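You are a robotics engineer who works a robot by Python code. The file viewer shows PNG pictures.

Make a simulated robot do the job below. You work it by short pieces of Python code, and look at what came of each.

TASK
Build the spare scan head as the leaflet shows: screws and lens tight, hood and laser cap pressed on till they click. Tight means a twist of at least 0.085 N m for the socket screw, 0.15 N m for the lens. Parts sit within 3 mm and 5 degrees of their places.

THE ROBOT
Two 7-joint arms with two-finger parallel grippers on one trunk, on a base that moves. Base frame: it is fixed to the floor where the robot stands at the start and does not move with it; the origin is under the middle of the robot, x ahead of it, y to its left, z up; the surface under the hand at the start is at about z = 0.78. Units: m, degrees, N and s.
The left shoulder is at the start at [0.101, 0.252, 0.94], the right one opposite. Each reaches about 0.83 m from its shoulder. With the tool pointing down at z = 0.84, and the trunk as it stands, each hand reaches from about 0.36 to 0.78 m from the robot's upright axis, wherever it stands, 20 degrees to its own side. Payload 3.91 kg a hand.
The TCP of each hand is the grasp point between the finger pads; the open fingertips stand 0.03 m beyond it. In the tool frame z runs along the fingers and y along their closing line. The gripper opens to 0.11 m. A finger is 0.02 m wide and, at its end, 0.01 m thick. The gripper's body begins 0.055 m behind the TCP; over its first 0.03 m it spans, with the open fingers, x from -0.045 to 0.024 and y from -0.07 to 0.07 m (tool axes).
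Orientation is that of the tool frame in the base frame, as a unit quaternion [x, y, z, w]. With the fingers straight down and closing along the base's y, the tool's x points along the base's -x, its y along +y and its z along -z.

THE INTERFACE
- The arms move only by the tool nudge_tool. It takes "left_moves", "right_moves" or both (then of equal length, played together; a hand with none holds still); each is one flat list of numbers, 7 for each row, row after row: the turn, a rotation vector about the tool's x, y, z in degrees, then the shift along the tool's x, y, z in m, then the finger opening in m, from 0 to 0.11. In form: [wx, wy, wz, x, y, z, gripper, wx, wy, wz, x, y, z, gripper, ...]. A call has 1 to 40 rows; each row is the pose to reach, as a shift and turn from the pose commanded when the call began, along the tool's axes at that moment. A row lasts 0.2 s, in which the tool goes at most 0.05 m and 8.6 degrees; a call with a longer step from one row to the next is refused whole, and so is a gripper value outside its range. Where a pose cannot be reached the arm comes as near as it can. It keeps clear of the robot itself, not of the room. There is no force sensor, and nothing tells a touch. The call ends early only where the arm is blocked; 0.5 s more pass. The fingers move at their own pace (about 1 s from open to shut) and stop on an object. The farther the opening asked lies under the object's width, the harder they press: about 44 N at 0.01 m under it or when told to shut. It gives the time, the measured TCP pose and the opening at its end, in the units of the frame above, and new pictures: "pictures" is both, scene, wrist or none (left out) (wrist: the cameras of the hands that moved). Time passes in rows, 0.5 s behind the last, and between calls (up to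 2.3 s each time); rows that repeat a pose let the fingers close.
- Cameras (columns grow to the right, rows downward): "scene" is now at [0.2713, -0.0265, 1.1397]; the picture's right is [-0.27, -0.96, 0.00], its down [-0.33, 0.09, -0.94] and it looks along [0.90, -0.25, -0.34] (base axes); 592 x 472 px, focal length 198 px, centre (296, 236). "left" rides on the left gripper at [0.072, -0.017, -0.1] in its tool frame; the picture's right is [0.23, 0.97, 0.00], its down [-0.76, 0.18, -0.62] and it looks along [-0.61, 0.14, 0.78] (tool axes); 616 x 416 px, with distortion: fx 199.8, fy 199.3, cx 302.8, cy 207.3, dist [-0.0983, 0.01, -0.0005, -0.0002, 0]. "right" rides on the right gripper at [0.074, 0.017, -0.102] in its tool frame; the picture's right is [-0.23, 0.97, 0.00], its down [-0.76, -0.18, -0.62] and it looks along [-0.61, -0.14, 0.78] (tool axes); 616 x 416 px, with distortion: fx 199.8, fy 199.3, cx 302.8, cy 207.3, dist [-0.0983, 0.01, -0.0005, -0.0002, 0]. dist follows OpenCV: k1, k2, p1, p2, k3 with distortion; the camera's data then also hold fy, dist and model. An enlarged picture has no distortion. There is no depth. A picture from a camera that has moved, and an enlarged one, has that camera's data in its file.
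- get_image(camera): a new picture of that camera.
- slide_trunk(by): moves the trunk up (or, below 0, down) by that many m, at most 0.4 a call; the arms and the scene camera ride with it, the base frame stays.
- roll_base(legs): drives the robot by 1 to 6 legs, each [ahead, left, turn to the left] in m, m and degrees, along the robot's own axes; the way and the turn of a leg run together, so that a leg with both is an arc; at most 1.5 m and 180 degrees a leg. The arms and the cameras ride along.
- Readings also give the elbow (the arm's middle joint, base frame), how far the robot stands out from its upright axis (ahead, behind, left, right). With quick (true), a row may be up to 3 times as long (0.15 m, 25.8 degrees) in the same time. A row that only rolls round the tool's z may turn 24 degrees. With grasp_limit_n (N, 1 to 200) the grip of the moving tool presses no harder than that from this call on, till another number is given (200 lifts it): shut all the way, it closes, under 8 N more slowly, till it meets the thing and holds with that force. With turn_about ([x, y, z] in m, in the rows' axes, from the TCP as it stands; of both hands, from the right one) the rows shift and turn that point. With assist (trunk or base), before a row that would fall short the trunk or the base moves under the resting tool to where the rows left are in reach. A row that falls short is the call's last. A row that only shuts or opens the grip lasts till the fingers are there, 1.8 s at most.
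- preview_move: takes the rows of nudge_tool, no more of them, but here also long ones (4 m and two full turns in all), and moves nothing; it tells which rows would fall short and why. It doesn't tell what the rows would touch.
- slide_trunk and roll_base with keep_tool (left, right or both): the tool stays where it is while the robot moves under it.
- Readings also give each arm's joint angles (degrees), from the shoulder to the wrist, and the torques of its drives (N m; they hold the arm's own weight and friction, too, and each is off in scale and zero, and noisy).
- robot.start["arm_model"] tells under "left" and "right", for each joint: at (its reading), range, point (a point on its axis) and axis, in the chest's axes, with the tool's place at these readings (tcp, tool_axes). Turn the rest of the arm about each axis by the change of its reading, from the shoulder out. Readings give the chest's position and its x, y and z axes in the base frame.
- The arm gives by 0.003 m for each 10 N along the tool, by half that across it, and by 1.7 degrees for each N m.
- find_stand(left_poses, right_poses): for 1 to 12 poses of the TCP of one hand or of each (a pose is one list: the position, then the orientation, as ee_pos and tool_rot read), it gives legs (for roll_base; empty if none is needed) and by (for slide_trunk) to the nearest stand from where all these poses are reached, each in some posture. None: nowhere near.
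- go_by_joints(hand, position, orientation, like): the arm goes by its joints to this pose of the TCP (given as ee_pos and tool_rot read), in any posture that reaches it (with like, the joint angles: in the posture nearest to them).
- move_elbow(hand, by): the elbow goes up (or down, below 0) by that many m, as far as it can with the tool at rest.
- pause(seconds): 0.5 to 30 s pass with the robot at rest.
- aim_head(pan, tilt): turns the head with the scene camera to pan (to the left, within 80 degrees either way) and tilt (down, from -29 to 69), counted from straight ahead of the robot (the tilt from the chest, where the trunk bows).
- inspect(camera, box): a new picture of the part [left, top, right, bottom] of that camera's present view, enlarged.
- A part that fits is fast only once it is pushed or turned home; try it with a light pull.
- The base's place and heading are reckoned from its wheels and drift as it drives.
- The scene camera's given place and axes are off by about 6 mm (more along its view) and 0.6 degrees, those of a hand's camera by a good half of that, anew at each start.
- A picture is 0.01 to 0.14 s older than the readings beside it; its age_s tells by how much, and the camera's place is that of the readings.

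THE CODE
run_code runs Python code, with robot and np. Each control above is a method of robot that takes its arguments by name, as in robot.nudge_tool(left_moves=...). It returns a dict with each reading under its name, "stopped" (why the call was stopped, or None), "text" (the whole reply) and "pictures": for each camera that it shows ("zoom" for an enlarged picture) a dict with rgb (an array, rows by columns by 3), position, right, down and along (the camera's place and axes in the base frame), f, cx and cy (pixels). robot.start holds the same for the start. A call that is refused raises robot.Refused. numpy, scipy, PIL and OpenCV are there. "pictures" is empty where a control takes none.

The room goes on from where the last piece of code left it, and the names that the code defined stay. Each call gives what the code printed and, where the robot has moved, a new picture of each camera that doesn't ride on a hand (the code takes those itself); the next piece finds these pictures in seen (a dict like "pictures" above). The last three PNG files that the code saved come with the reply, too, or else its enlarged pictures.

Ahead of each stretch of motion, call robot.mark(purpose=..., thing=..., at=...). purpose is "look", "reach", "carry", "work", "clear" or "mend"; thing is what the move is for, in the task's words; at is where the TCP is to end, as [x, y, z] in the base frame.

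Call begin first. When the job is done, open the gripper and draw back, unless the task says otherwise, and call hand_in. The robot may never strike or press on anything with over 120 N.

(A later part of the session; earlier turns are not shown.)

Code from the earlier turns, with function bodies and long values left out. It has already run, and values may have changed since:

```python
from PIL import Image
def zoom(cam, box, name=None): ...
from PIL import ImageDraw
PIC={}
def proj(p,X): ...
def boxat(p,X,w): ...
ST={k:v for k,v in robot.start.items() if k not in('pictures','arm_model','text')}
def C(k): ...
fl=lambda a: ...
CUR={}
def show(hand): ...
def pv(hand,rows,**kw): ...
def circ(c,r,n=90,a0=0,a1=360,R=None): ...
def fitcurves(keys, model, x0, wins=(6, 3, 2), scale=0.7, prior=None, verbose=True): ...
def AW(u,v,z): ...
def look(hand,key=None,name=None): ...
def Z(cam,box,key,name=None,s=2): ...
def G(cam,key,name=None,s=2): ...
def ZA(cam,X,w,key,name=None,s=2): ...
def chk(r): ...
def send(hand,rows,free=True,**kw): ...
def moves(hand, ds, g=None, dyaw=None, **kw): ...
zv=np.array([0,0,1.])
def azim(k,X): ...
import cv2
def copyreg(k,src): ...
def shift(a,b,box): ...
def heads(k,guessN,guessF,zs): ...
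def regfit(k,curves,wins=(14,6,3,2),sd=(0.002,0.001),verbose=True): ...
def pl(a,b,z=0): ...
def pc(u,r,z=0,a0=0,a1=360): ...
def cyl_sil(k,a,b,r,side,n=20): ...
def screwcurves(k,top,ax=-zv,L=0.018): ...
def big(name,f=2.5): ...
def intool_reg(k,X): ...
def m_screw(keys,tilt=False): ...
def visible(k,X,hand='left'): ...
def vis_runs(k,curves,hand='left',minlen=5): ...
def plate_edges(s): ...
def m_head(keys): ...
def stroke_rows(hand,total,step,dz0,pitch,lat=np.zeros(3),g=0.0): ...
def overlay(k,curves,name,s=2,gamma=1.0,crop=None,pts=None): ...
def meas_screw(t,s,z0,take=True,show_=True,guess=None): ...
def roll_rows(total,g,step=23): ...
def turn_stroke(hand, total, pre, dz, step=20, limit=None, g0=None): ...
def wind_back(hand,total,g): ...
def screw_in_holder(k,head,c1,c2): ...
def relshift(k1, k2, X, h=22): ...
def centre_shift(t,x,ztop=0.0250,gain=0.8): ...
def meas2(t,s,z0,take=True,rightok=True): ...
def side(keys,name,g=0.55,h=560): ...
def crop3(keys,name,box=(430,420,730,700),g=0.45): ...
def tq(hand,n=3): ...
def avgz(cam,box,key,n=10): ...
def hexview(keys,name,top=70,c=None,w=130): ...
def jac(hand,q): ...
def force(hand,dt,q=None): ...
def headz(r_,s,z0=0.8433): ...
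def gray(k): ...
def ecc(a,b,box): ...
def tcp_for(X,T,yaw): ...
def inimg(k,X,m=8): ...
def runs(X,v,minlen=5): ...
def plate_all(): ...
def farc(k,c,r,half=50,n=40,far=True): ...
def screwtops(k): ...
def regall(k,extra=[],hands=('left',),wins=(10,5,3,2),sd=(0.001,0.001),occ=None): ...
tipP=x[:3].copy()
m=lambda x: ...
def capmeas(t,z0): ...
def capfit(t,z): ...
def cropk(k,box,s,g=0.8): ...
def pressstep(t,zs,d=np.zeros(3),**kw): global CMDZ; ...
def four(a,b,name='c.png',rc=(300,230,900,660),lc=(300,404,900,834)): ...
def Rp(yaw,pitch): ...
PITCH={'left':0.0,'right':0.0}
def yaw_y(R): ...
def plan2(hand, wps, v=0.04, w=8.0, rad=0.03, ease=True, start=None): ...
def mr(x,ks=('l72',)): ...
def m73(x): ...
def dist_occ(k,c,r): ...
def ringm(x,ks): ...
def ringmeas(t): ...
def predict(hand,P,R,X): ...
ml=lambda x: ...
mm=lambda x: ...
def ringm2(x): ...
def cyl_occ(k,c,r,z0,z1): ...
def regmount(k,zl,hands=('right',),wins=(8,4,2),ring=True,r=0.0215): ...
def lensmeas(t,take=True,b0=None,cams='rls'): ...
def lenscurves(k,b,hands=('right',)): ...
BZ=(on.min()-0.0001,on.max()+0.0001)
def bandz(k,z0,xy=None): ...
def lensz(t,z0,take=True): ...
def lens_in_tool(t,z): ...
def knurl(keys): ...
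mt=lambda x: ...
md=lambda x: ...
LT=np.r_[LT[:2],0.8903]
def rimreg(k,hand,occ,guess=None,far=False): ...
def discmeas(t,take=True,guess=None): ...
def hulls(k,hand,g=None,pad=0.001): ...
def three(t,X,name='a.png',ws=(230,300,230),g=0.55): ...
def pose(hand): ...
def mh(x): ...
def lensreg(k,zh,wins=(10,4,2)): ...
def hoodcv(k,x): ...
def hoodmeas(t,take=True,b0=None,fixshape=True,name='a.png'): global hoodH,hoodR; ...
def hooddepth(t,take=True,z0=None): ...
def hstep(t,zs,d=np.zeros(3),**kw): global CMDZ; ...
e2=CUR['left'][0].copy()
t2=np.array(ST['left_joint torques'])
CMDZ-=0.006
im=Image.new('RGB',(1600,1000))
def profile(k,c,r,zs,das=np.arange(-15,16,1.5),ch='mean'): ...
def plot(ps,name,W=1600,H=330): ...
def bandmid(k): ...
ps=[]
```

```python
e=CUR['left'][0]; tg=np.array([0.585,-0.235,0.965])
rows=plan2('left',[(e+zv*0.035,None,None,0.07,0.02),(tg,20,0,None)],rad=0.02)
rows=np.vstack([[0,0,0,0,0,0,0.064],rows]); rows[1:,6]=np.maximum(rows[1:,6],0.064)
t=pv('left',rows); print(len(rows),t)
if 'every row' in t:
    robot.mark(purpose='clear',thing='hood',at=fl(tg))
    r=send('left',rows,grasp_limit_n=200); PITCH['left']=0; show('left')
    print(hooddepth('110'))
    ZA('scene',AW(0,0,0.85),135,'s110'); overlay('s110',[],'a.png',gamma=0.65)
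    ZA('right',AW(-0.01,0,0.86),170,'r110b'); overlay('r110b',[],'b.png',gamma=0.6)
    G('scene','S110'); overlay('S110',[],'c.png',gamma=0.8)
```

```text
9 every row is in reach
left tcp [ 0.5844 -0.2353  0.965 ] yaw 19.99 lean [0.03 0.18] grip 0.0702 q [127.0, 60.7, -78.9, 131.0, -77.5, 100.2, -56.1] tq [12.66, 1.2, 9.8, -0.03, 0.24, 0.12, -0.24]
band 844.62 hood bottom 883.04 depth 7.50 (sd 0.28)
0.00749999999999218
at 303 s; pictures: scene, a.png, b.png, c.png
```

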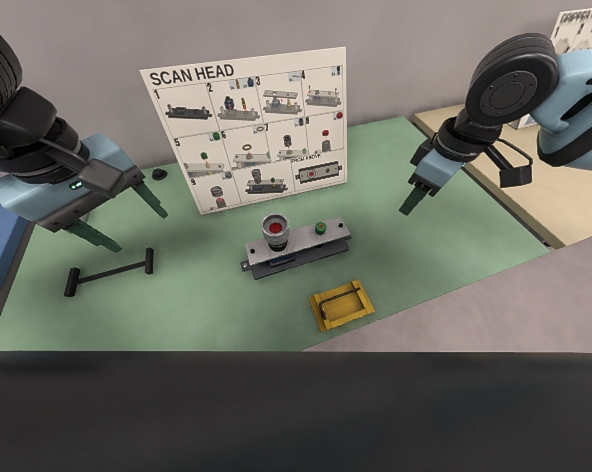

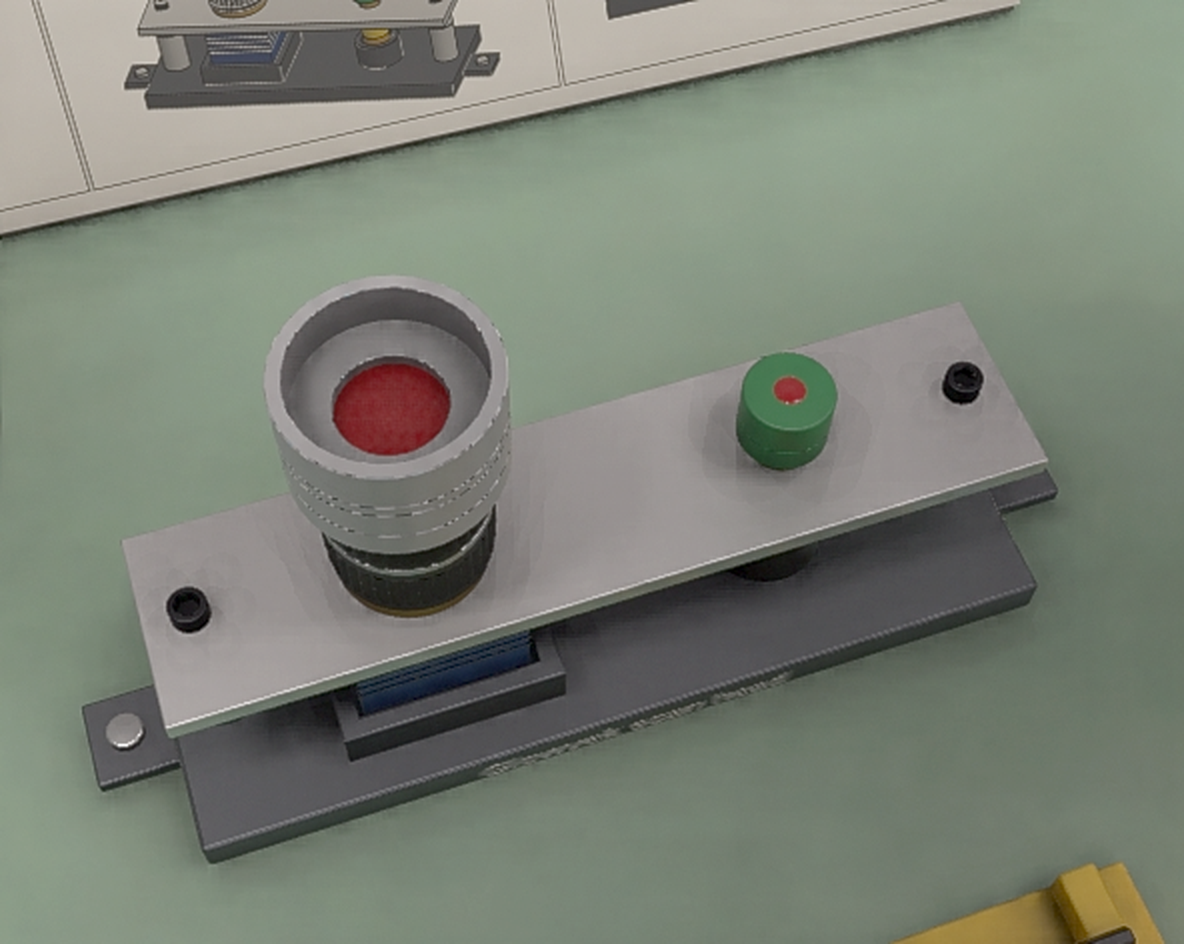

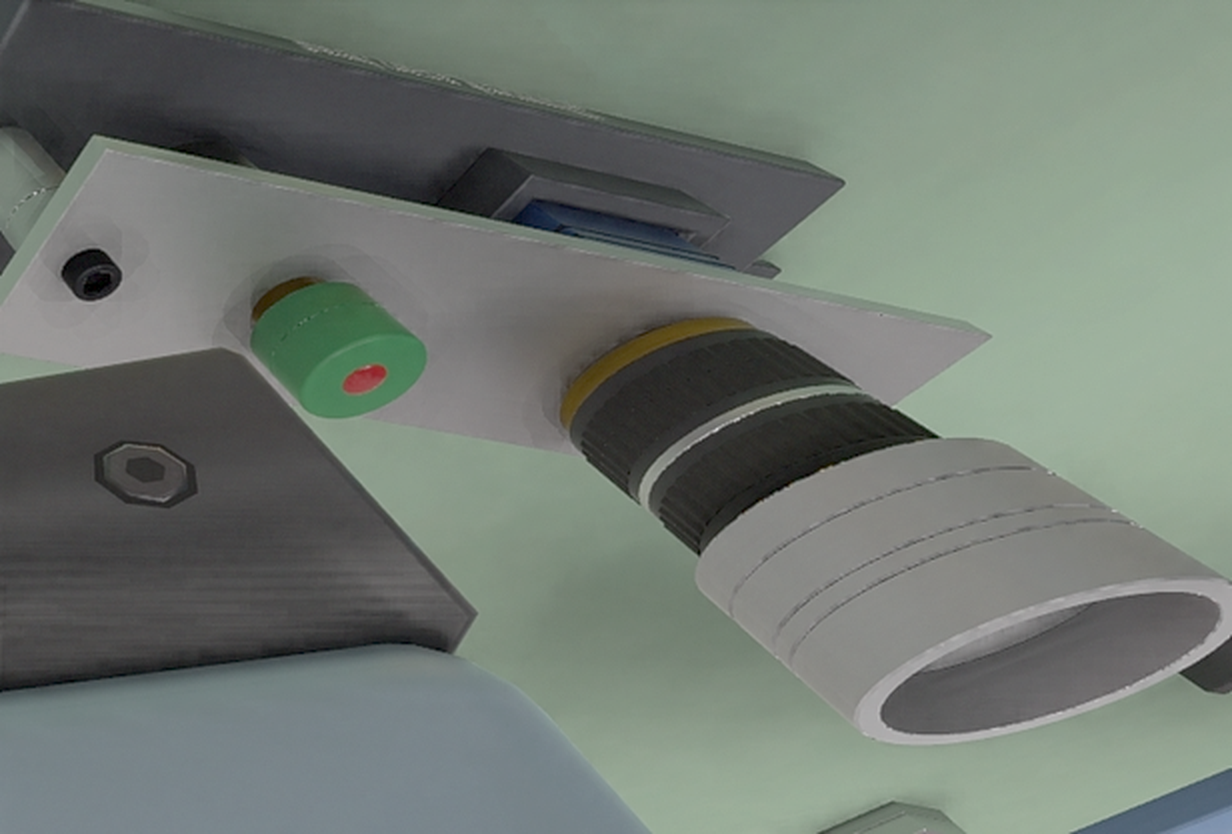

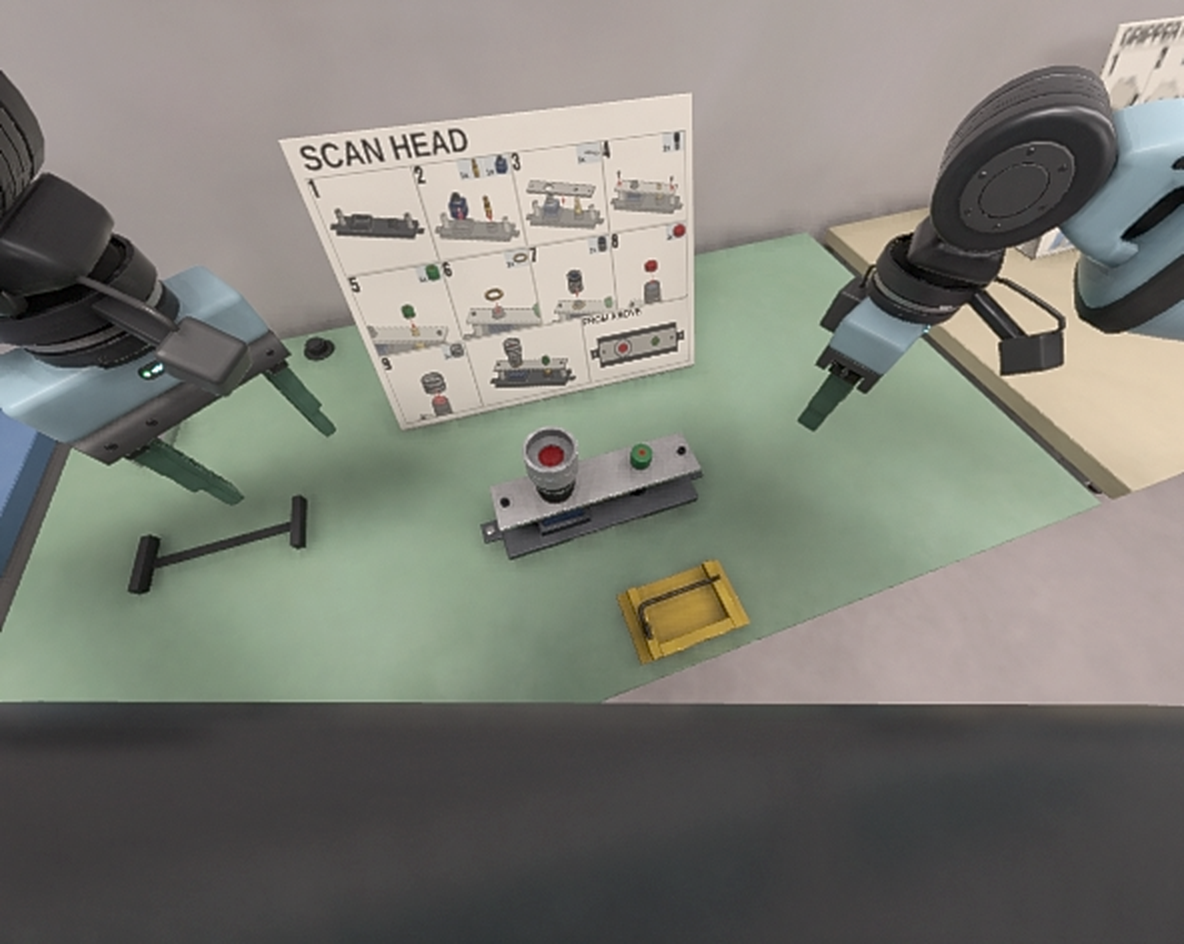

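```python
ZA('right',AW(-0.05,0,0.85),110,'r111'); k='r111'
oc=cyl_occ(k,tipP,0.014,0.8372,0.863); ol=cyl_occ(k,LT,0.027,0.8372,0.916)
for k in ('r111','s110'):
    oc=cyl_occ(k,tipP,0.014,0.8372,0.863); ol=cyl_occ(k,LT,0.027,0.8372,0.916); cs=[]
    for X in plate_all()+screwtops(k): cs+=runs(X,inimg(k,X)&oc(X)&ol(X)&(visible(k,X,'right') if k[0]=='r' else True))
    regfit(k,cs,wins=(6,3,2),sd=(0.002,0.001))
mm=lambda x:[(q,circ(x,0.0039,40),0) for q in('r111','s110')]
x=fitcurves(['r111','s110'],mm,[*tipP[:2],0.8607],wins=(6,3,2)); print('cap top',(x[:2]-tipP[:2])*1000,x[2]*1000,'depth',(tipP[2]-x[2]+0.0173)*1000)
overlay('r111',[circ(x,0.0039,40)],'a.png',gamma=0.6)
xh=hoodmeas('112',b0=LT-zv*0.0077,name='b.png')
Z('scene',[295,60,350,115],'s112','c.png')
```

```text
regfit r111 [-0.41 -1.23 -0.81] [ 0.002 -0.001 -0.012] med 0.66
regfit s110 [ 0.18 -0.35 -0.12] [-0.019 -0.001  0.036] med 0.15
fit [ 0.47   -0.5247  0.8615] n 80 median |r| 0.27 inliers 0.96
cap top [-0.068   0.2489] 861.4847307874926 depth 6.6763024671824445
regfit r112 [-0.02  0.26  0.15] [-0.014 -0.002 -0.002] med 0.22
regfit s112 [-0.05  0.08 -0.51] [-0.022 -0.016  0.031] med 0.42
fit [ 0.4922 -0.432   0.8824 -0.0027 -0.0075  0.032   0.025 ] n 404 median |r| 0.19 inliers 0.96
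offset [ 0.23  0.08 -7.88] tilt [-0.16 -0.43] H,R [32.     24.9999]
at 303 s; pictures: a.png, b.png, c.png
```

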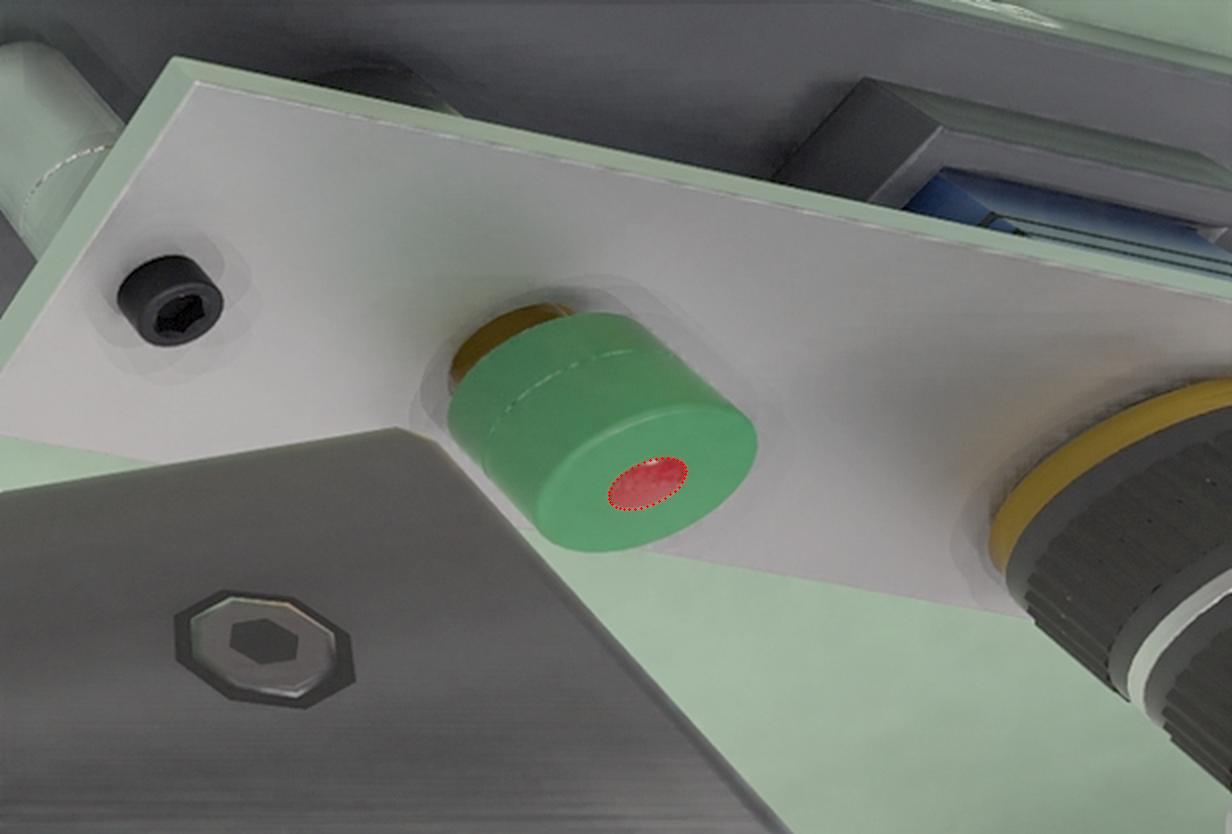

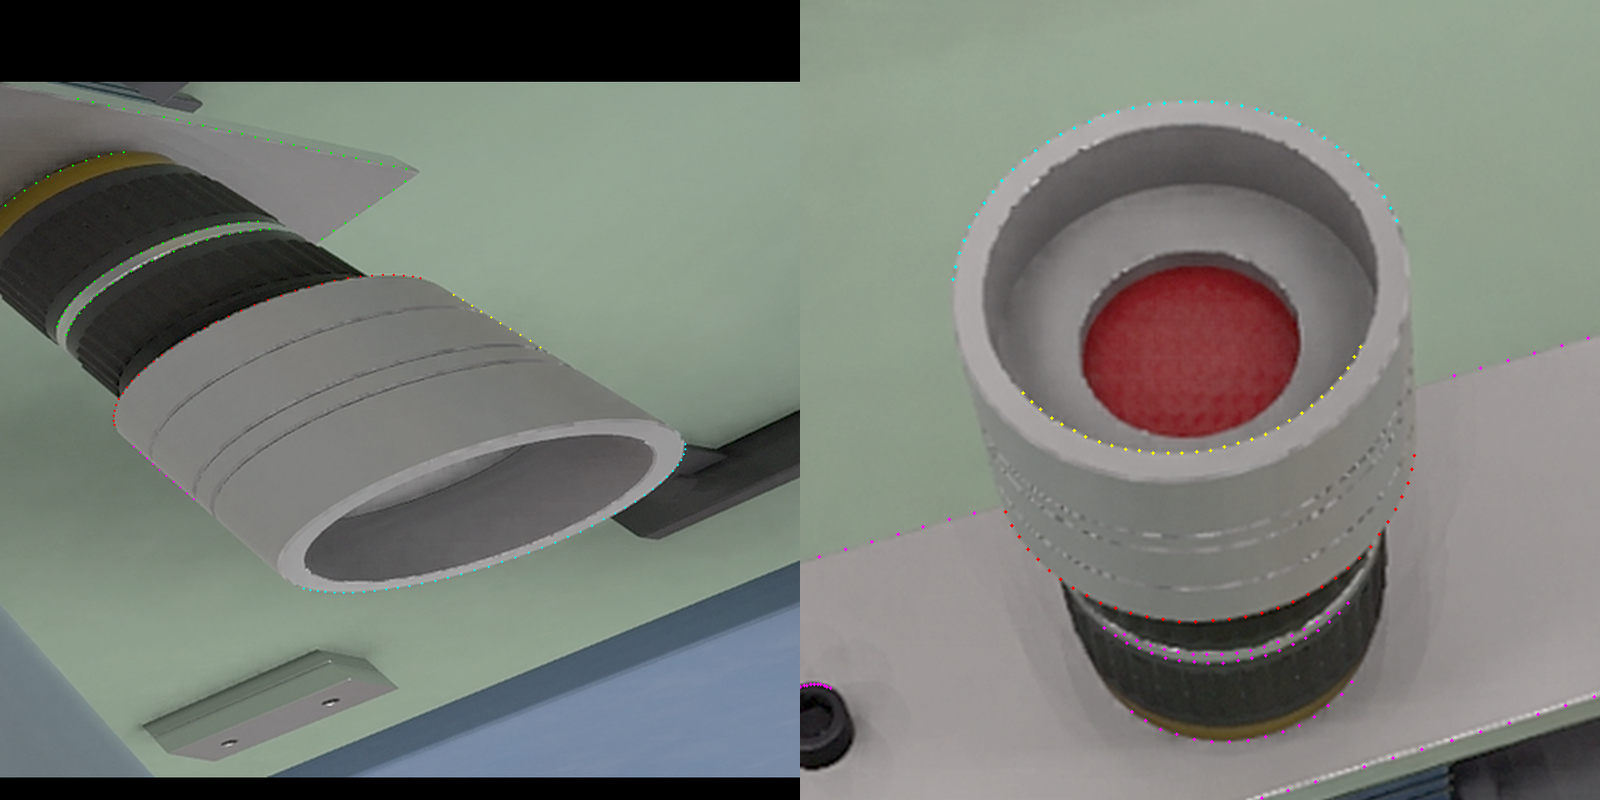

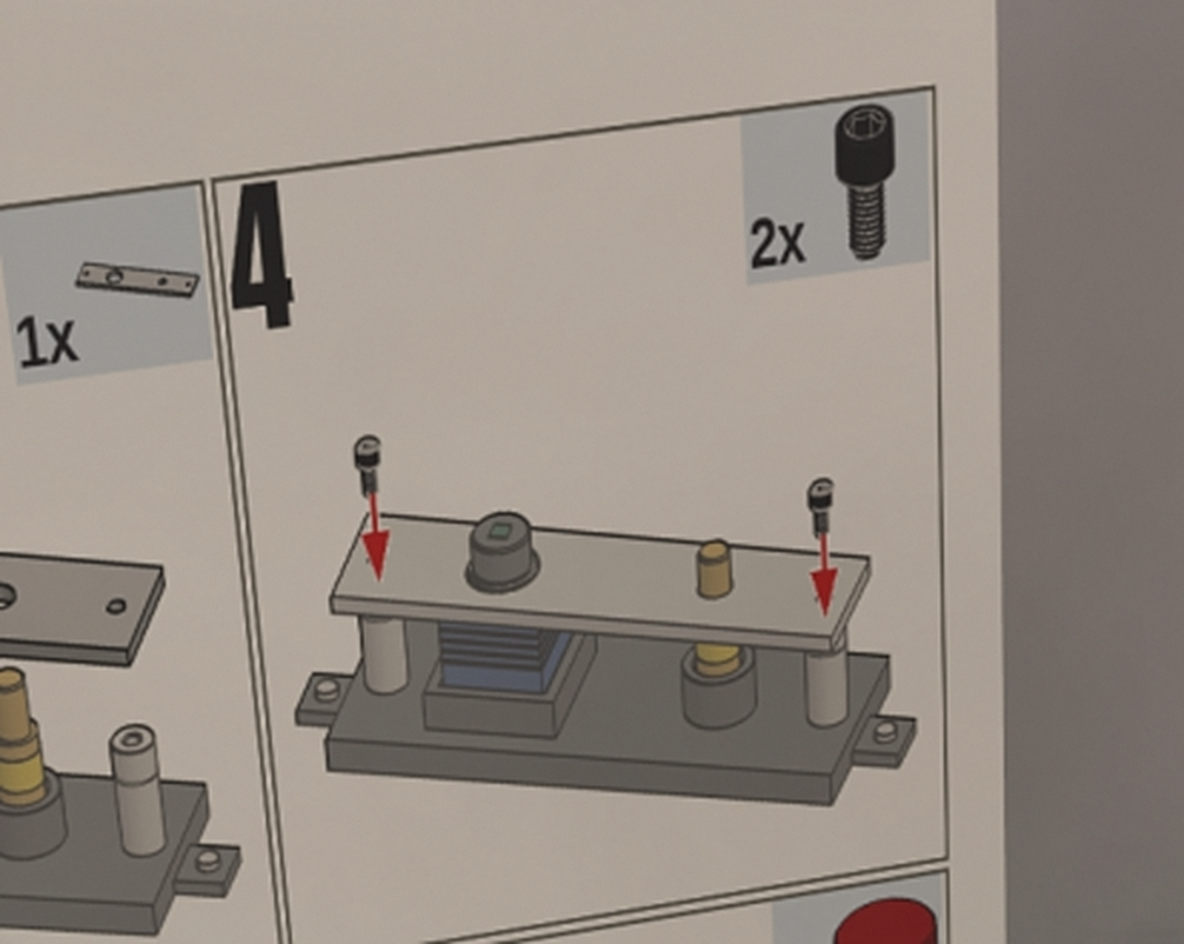

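```python
import inspect as _ins
from PIL import Image
for k in ('r49','r66','r69','r70','r72','s78','s110','r111','s112'):
    p=PIC[k]
    print(k, p['rgb'].shape, np.round(p['position'],4), np.round(p['along'],3), round(float(p['f']),1), [x for x in p.keys() if x not in ('rgb','position','right','down','along','f','cx','cy')])
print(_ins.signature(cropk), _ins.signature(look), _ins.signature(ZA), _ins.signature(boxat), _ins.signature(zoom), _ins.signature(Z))
ims=[Image.fromarray(PIC[k]['rgb']) for k in ('r49','r70','r72')]
W=sum(i.width for i in ims);H=max(i.height for i in ims)
o=Image.new('RGB',(W,H));x=0
for i in ims:o.paste(i,(x,0));x+=i.width
o.save('/tmp/cmp1.png')
ims=[Image.fromarray(PIC[k]['rgb']) for k in ('s78','s110','s112')]
W=sum(i.width for i in ims);H=max(i.height for i in ims)
o=Image.new('RGB',(W,H));x=0
for i in ims:o.paste(i,(x,0));x+=i.width
o.save('/tmp/cmp2.png')
r=robot.get_image(camera='scene')
Image.fromarray(r['pictures']['scene']['rgb']).resize((1184,944),Image.LANCZOS).save('/tmp/now.png')
```

```text
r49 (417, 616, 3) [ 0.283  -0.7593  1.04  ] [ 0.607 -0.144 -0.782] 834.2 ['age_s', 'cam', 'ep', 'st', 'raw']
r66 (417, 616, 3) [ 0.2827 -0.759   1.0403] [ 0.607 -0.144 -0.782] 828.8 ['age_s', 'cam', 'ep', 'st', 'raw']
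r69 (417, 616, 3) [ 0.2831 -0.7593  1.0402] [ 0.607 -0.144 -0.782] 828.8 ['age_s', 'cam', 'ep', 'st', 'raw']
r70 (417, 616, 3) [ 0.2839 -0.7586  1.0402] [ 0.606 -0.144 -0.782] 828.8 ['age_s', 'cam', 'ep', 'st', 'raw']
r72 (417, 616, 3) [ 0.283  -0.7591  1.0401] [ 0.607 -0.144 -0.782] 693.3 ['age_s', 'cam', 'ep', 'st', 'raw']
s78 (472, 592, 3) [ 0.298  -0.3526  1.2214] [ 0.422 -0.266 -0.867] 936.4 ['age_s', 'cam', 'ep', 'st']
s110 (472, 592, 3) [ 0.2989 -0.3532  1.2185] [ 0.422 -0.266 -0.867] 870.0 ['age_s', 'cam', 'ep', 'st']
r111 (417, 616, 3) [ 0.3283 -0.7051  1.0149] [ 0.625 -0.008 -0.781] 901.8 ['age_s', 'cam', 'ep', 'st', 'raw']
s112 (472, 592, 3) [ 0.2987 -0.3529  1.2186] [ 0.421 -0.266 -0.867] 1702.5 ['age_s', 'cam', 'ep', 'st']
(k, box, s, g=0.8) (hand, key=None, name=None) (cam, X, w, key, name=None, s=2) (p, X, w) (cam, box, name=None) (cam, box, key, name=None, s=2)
at 303 s; pictures: cmp1.png, cmp2.png, now.png
```

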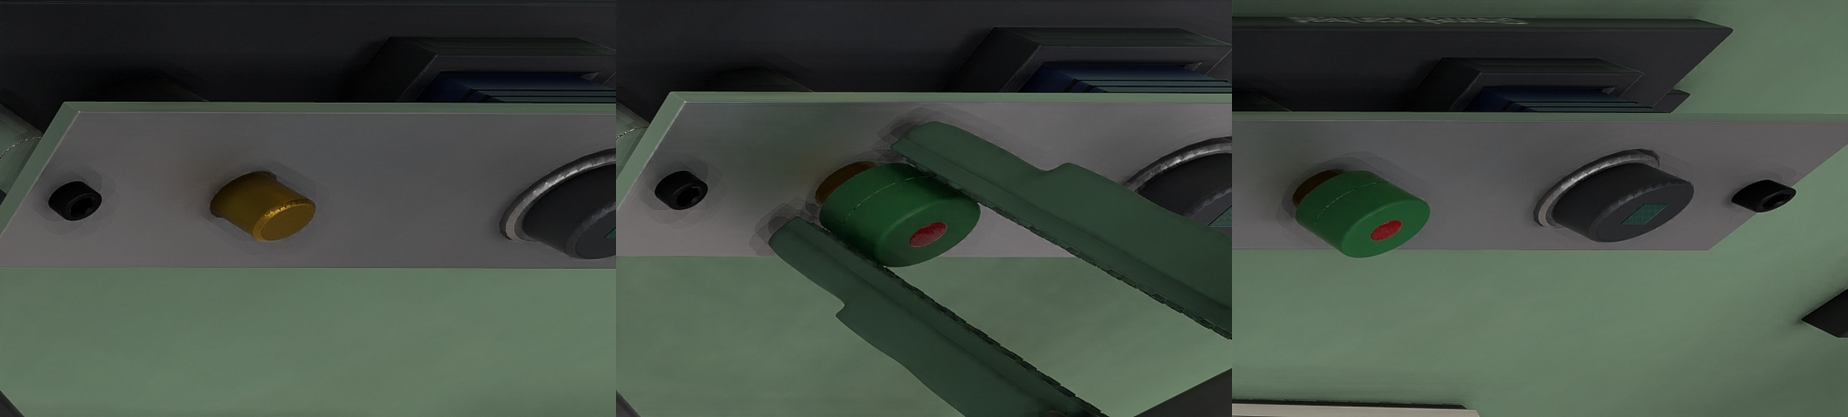

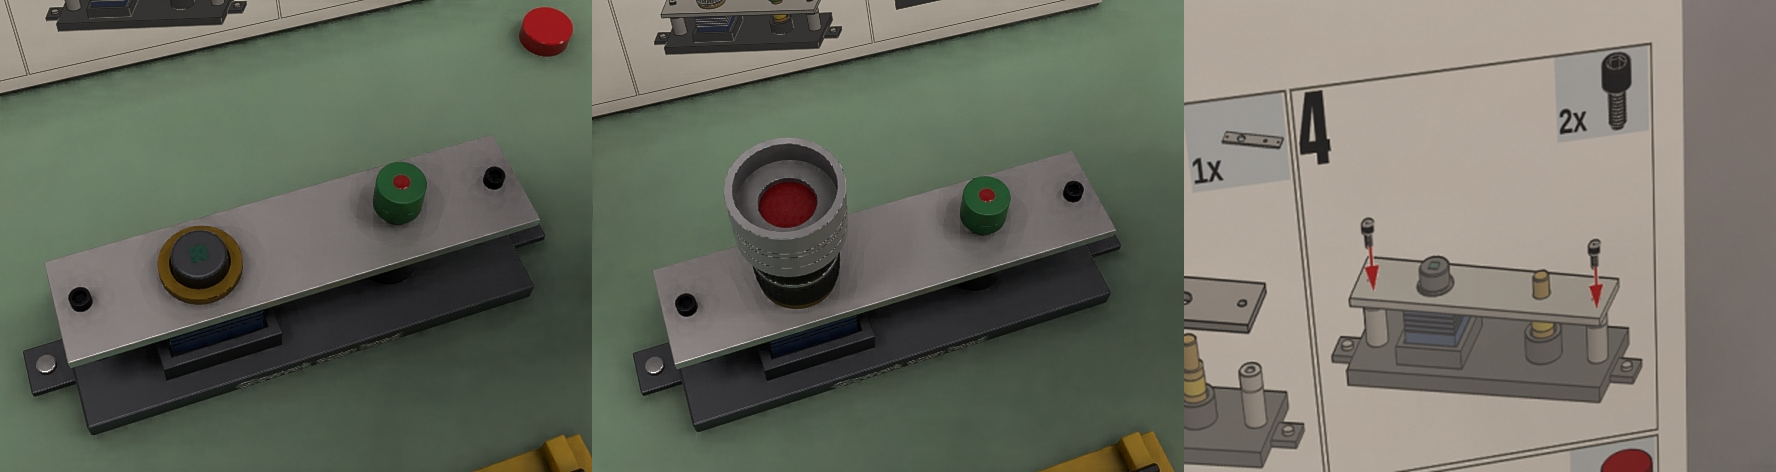

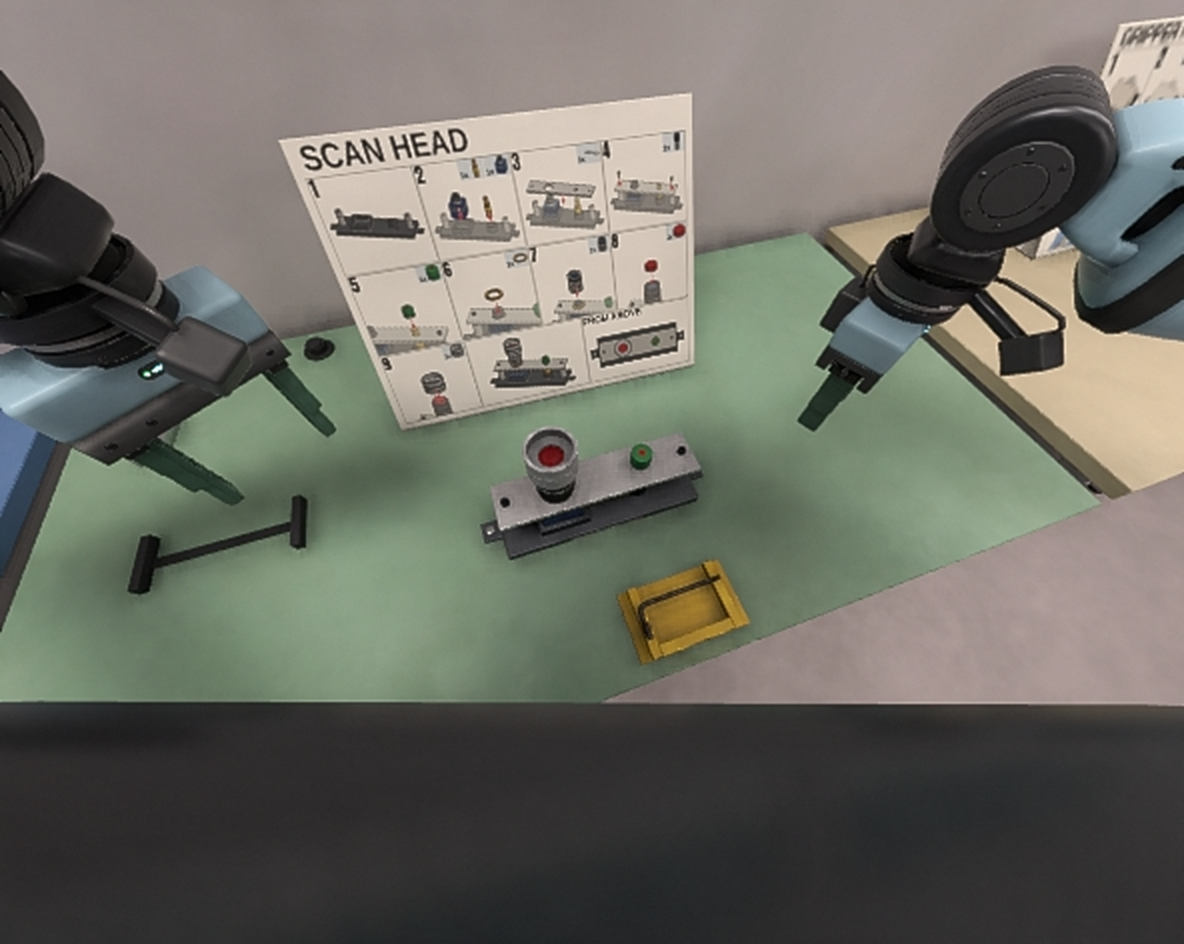

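```python
import cv2
def warp_to(src,dst):
    a=PIC[src];b=PIC[dst]
    Ra=np.array([a['right'],a['down'],a['along']]);Rb=np.array([b['right'],b['down'],b['along']])
    Ka=np.array([[a['f'],0,a['cx']],[0,a['f'],a['cy']],[0,0,1.]]);Kb=np.array([[b['f'],0,b['cx']],[0,b['f'],b['cy']],[0,0,1.]])
    return Kb@Rb@Ra.T@np.linalg.inv(Ka)
for k in ('r49','r64','r65','r66','r69','r70','r72','r111'):
    print(k,{kk:(np.round(vv,4) if not isinstance(vv,dict) else list(vv.keys())) for kk,vv in PIC[k].items() if kk in ('raw','position','cx','cy','f')} if not isinstance(PIC[k].get('raw'),(tuple,list)) else ('raw',[np.round(x,4) for x in PIC[k]['raw']]))
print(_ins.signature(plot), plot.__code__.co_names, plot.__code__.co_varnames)
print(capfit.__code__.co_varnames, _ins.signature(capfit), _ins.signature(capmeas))
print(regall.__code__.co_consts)
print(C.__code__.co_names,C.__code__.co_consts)
```

```text
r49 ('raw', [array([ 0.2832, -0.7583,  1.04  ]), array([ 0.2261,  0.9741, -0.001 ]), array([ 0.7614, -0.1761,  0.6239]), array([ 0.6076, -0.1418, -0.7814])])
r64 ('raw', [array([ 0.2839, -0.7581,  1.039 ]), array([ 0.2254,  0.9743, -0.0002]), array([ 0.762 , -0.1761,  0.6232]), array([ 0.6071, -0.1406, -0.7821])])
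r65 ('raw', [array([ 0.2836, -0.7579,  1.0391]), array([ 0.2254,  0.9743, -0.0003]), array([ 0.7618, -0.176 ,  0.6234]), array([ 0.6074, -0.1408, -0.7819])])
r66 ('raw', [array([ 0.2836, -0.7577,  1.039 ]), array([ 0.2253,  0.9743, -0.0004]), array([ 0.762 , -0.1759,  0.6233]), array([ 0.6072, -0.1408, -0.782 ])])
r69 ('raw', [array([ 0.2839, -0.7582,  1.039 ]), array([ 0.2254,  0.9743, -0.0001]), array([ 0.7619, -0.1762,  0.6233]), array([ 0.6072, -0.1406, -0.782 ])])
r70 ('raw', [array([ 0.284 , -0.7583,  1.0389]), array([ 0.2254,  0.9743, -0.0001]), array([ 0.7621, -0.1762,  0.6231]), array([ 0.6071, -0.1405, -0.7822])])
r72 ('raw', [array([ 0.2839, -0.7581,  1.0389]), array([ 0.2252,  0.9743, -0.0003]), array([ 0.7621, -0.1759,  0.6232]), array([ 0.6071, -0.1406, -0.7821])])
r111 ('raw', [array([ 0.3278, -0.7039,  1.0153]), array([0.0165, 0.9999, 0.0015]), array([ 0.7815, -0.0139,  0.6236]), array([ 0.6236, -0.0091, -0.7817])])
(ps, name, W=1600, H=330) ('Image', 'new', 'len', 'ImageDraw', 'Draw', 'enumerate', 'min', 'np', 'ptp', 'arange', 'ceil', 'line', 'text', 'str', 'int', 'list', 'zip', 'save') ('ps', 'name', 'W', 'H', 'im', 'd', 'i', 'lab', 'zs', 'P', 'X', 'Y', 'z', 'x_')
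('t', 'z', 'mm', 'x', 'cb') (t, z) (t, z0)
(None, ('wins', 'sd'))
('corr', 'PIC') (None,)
at 303 s; pictures: none, as the robot has not moved
```

```python
def Kof(p): return np.array([[p['f'],0,p['cx']],[0,p['f'],p['cy']],[0,0,1.]])
ref='r66'
def gr(a): return a.astype(np.float32).mean(2)
A=PIC[ref]['rgb'];Ag=gr(A)
mask=np.zeros(Ag.shape,np.uint8);mask[20:118,120:610]=255
out={}
for k in ('r55','r56','r57','r58','r59','r60','r61','r62','r63','r64','r65','r66','r69','r70','r72'):
    H=Kof(PIC[ref])@np.linalg.inv(Kof(PIC[k]))
    B=cv2.warpPerspective(PIC[k]['rgb'],H,(616,417),flags=cv2.INTER_CUBIC)
    valid=cv2.warpPerspective(np.full(PIC[k]['rgb'].shape[:2],255,np.uint8),H,(616,417))
    m=cv2.erode(((valid>250)&(mask>0)).astype(np.uint8)*255,np.ones((7,7),np.uint8))
    Wm=np.eye(2,3,dtype=np.float32)
    try:
        cc,Wm=cv2.findTransformECC(Ag,gr(B),Wm,cv2.MOTION_TRANSLATION,(3,200,1e-6),m,3)
    except Exception as e:
        cc=-1
    B2=cv2.warpAffine(B,Wm,(616,417),flags=cv2.INTER_CUBIC|cv2.WARP_INVERSE_MAP)
    out[k]=B2
    print(k,round(cc,3),np.round(Wm[:,2],2))
ks=list(out.keys())
tiles=[]
from PIL import ImageDraw
for k in ks:
    t=Image.fromarray(np.clip(255*(out[k][135:285,180:380]/255.)**0.7,0,255).astype(np.uint8)).resize((400,300),Image.BICUBIC)
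    ImageDraw.Draw(t).text((4,4),k,fill=(255,255,0))
    tiles.append(t)
o=Image.new('RGB',(400*4,300*4))
for i,t in enumerate(tiles):o.paste(t,((i%4)*400,(i//4)*300))
o.save('/tmp/capcmp.png')
```

```text
r55 0.984 [ 1.2  -0.82]
r56 0.988 [ 1.35 -0.71]
r57 0.99 [-5.1   2.51]
r58 0.997 [-6.62  0.56]
r59 0.997 [ 0.97 -1.25]
r60 0.991 [ 1.2  -0.82]
r61 0.989 [ 1.68 -0.87]
r62 0.993 [-0.42 -0.32]
r63 0.996 [ 2.46 -0.49]
r64 0.998 [ 1.84 -1.  ]
r65 0.997 [ 0.26 -0.41]
r66 1.0 [0. 0.]
r69 0.993 [ 2.29 -1.3 ]
r70 0.996 [ 2.43 -1.28]
r72 0.974 [ 1.89 -0.67]
at 303 s; pictures: capcmp.png
```

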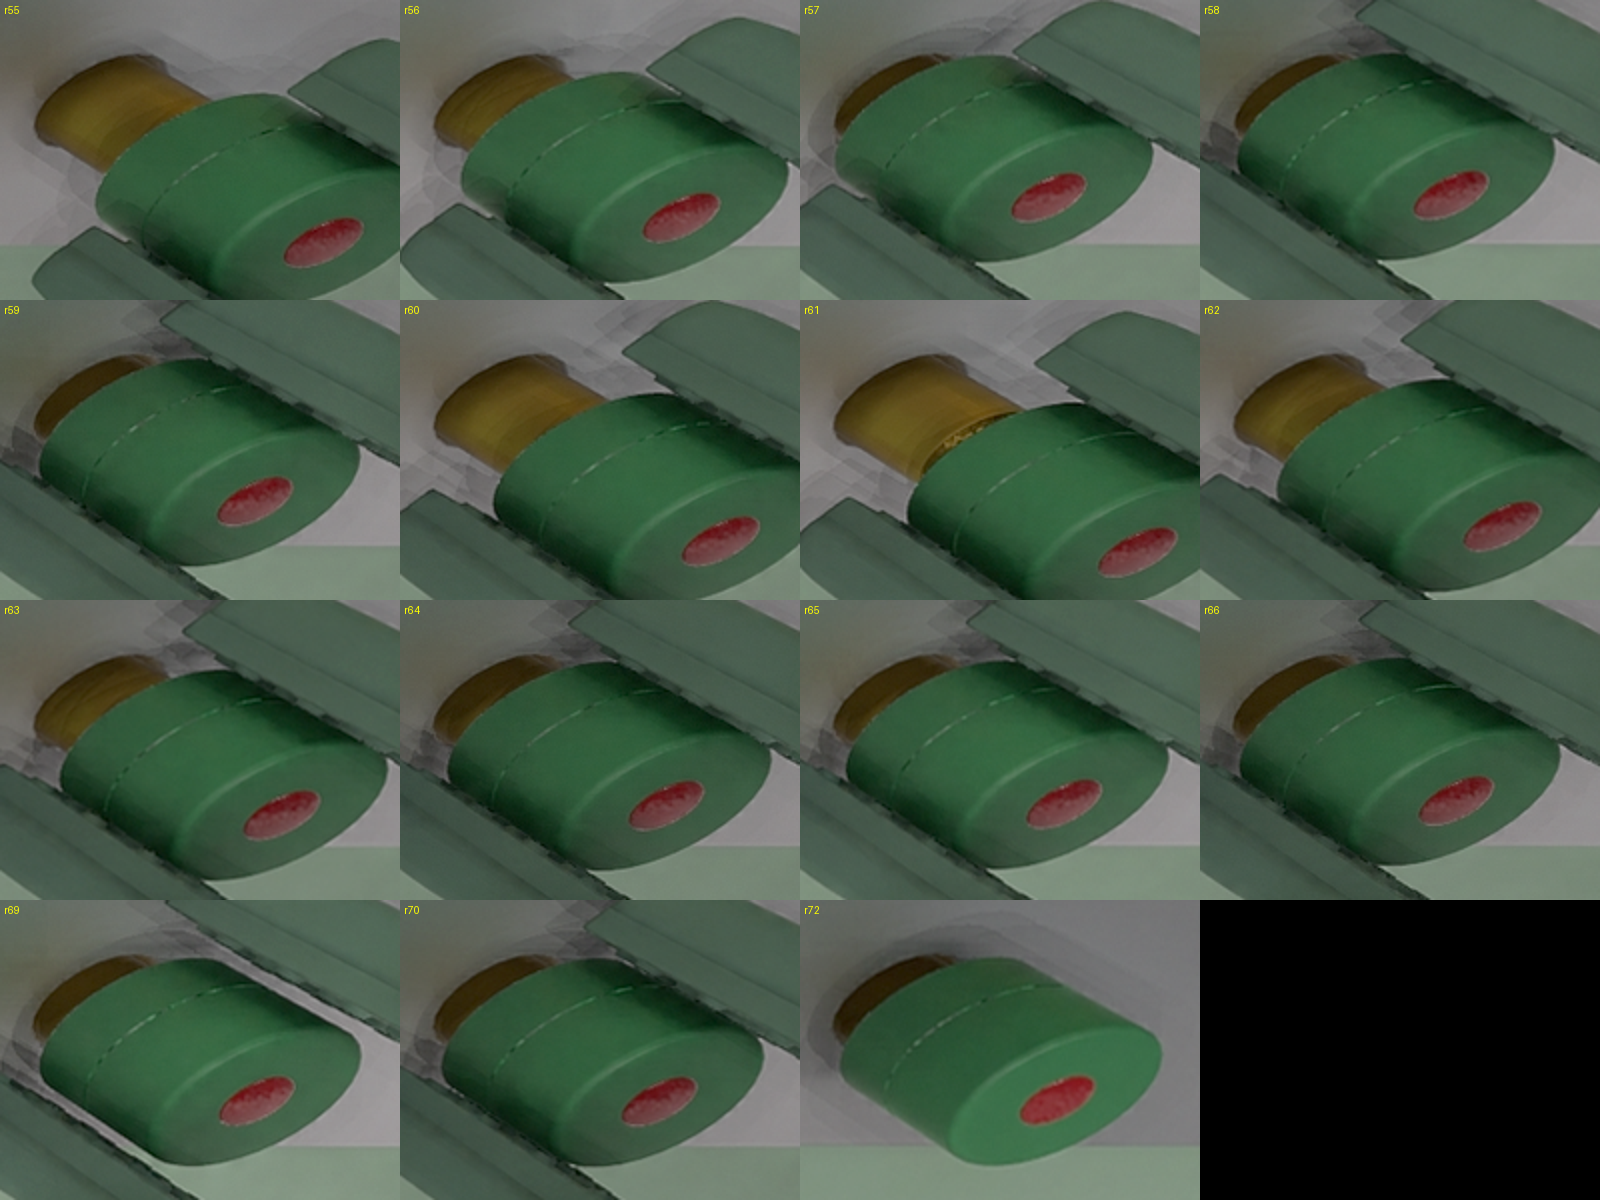

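```python
A=PIC['s78']['rgb'];B=PIC['s110']['rgb']
src=np.float32([[46,263],[492,136],[538,219],[69,362]])
dst=np.float32([[62,270],[481,151],[523,229],[84,365]])
H0=cv2.getPerspectiveTransform(src,dst).astype(np.float32)
m=np.zeros(A.shape[:2],np.uint8);cv2.fillPoly(m,[dst.astype(np.int32)],255);m=cv2.dilate(m,np.ones((13,13),np.uint8))
cv2.circle(m,(393,205),42,0,-1);cv2.rectangle(m,(120,120),(275,330),0,-1)
cc,H=cv2.findTransformECC(gr(A),gr(B),H0,cv2.MOTION_HOMOGRAPHY,(3,300,1e-7),m,3)
B2=cv2.warpPerspective(B,H,(A.shape[1],A.shape[0]),flags=cv2.INTER_CUBIC|cv2.WARP_INVERSE_MAP)
def dot(I):
    s=I[168:198,386:418].astype(np.float32);w=np.clip(s[...,0]-s[...,1]-20,0,60)
    yy,xx=np.mgrid[168:198,386:418];return np.array([(w*xx).sum(),(w*yy).sum()])/w.sum()
def body(I):
    s=I[150:235,362:440].astype(np.float32);w=np.clip((s[...,1]-s[...,0])/(s[...,1]+s[...,0]+1)-0.15,0,0.1)
    yy,xx=np.mgrid[150:235,362:440];return np.array([(w*xx).sum(),(w*yy).sum()])/w.sum()
print(cc,dot(A),dot(B2),dot(B2)-dot(A), body(B2)-body(A))
c=C('s78');print('px per +1mm z',np.array(proj(c,tipP+[0,0,0.011]))-np.array(proj(c,tipP+[0,0,0.010])))
o=Image.new('RGB',(1440,560))
o.paste(Image.fromarray(A[120:260,350:530]).resize((720,560),Image.BICUBIC),(0,0));o.paste(Image.fromarray(B2[120:260,350:530]).resize((720,560),Image.BICUBIC),(720,0));o.save('/tmp/capcmp2.png')
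```

```text
0.9624259502844073 [401.2421 181.5363] [401.2592 181.4792] [ 0.0171 -0.0571] [-0.1384  0.0436]
px per +1mm z [[ 0.2523 -1.22  ]]
at 303 s; pictures: capcmp2.png
```

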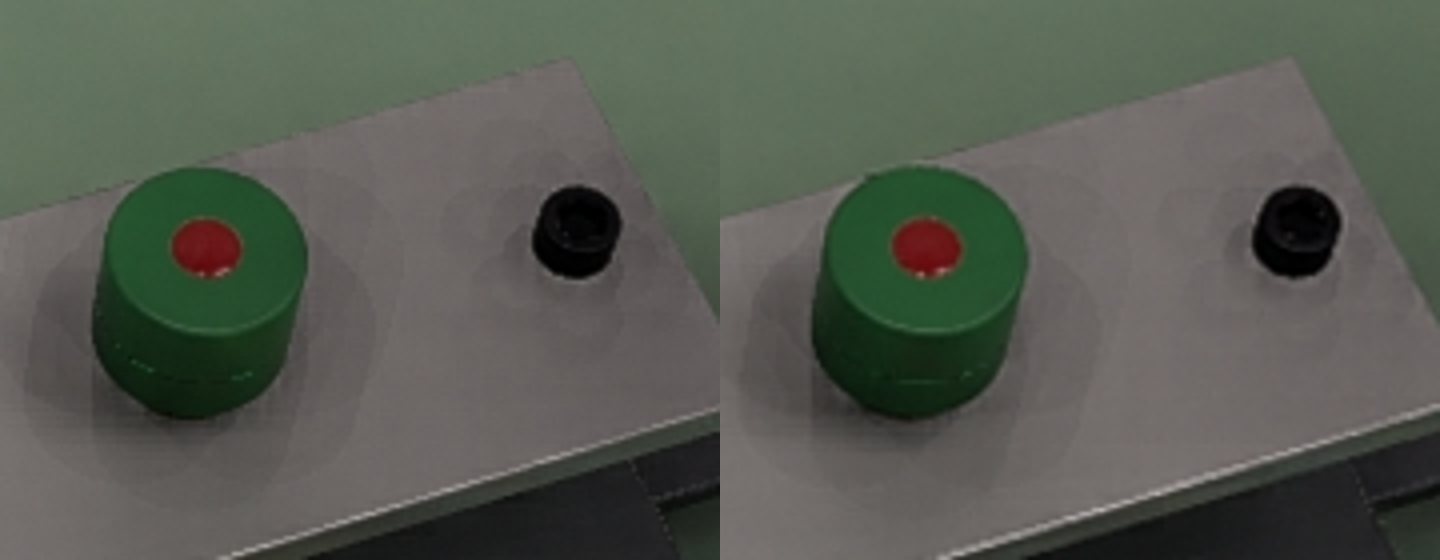

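Request:
hand_in()

```text
Handed in.
```

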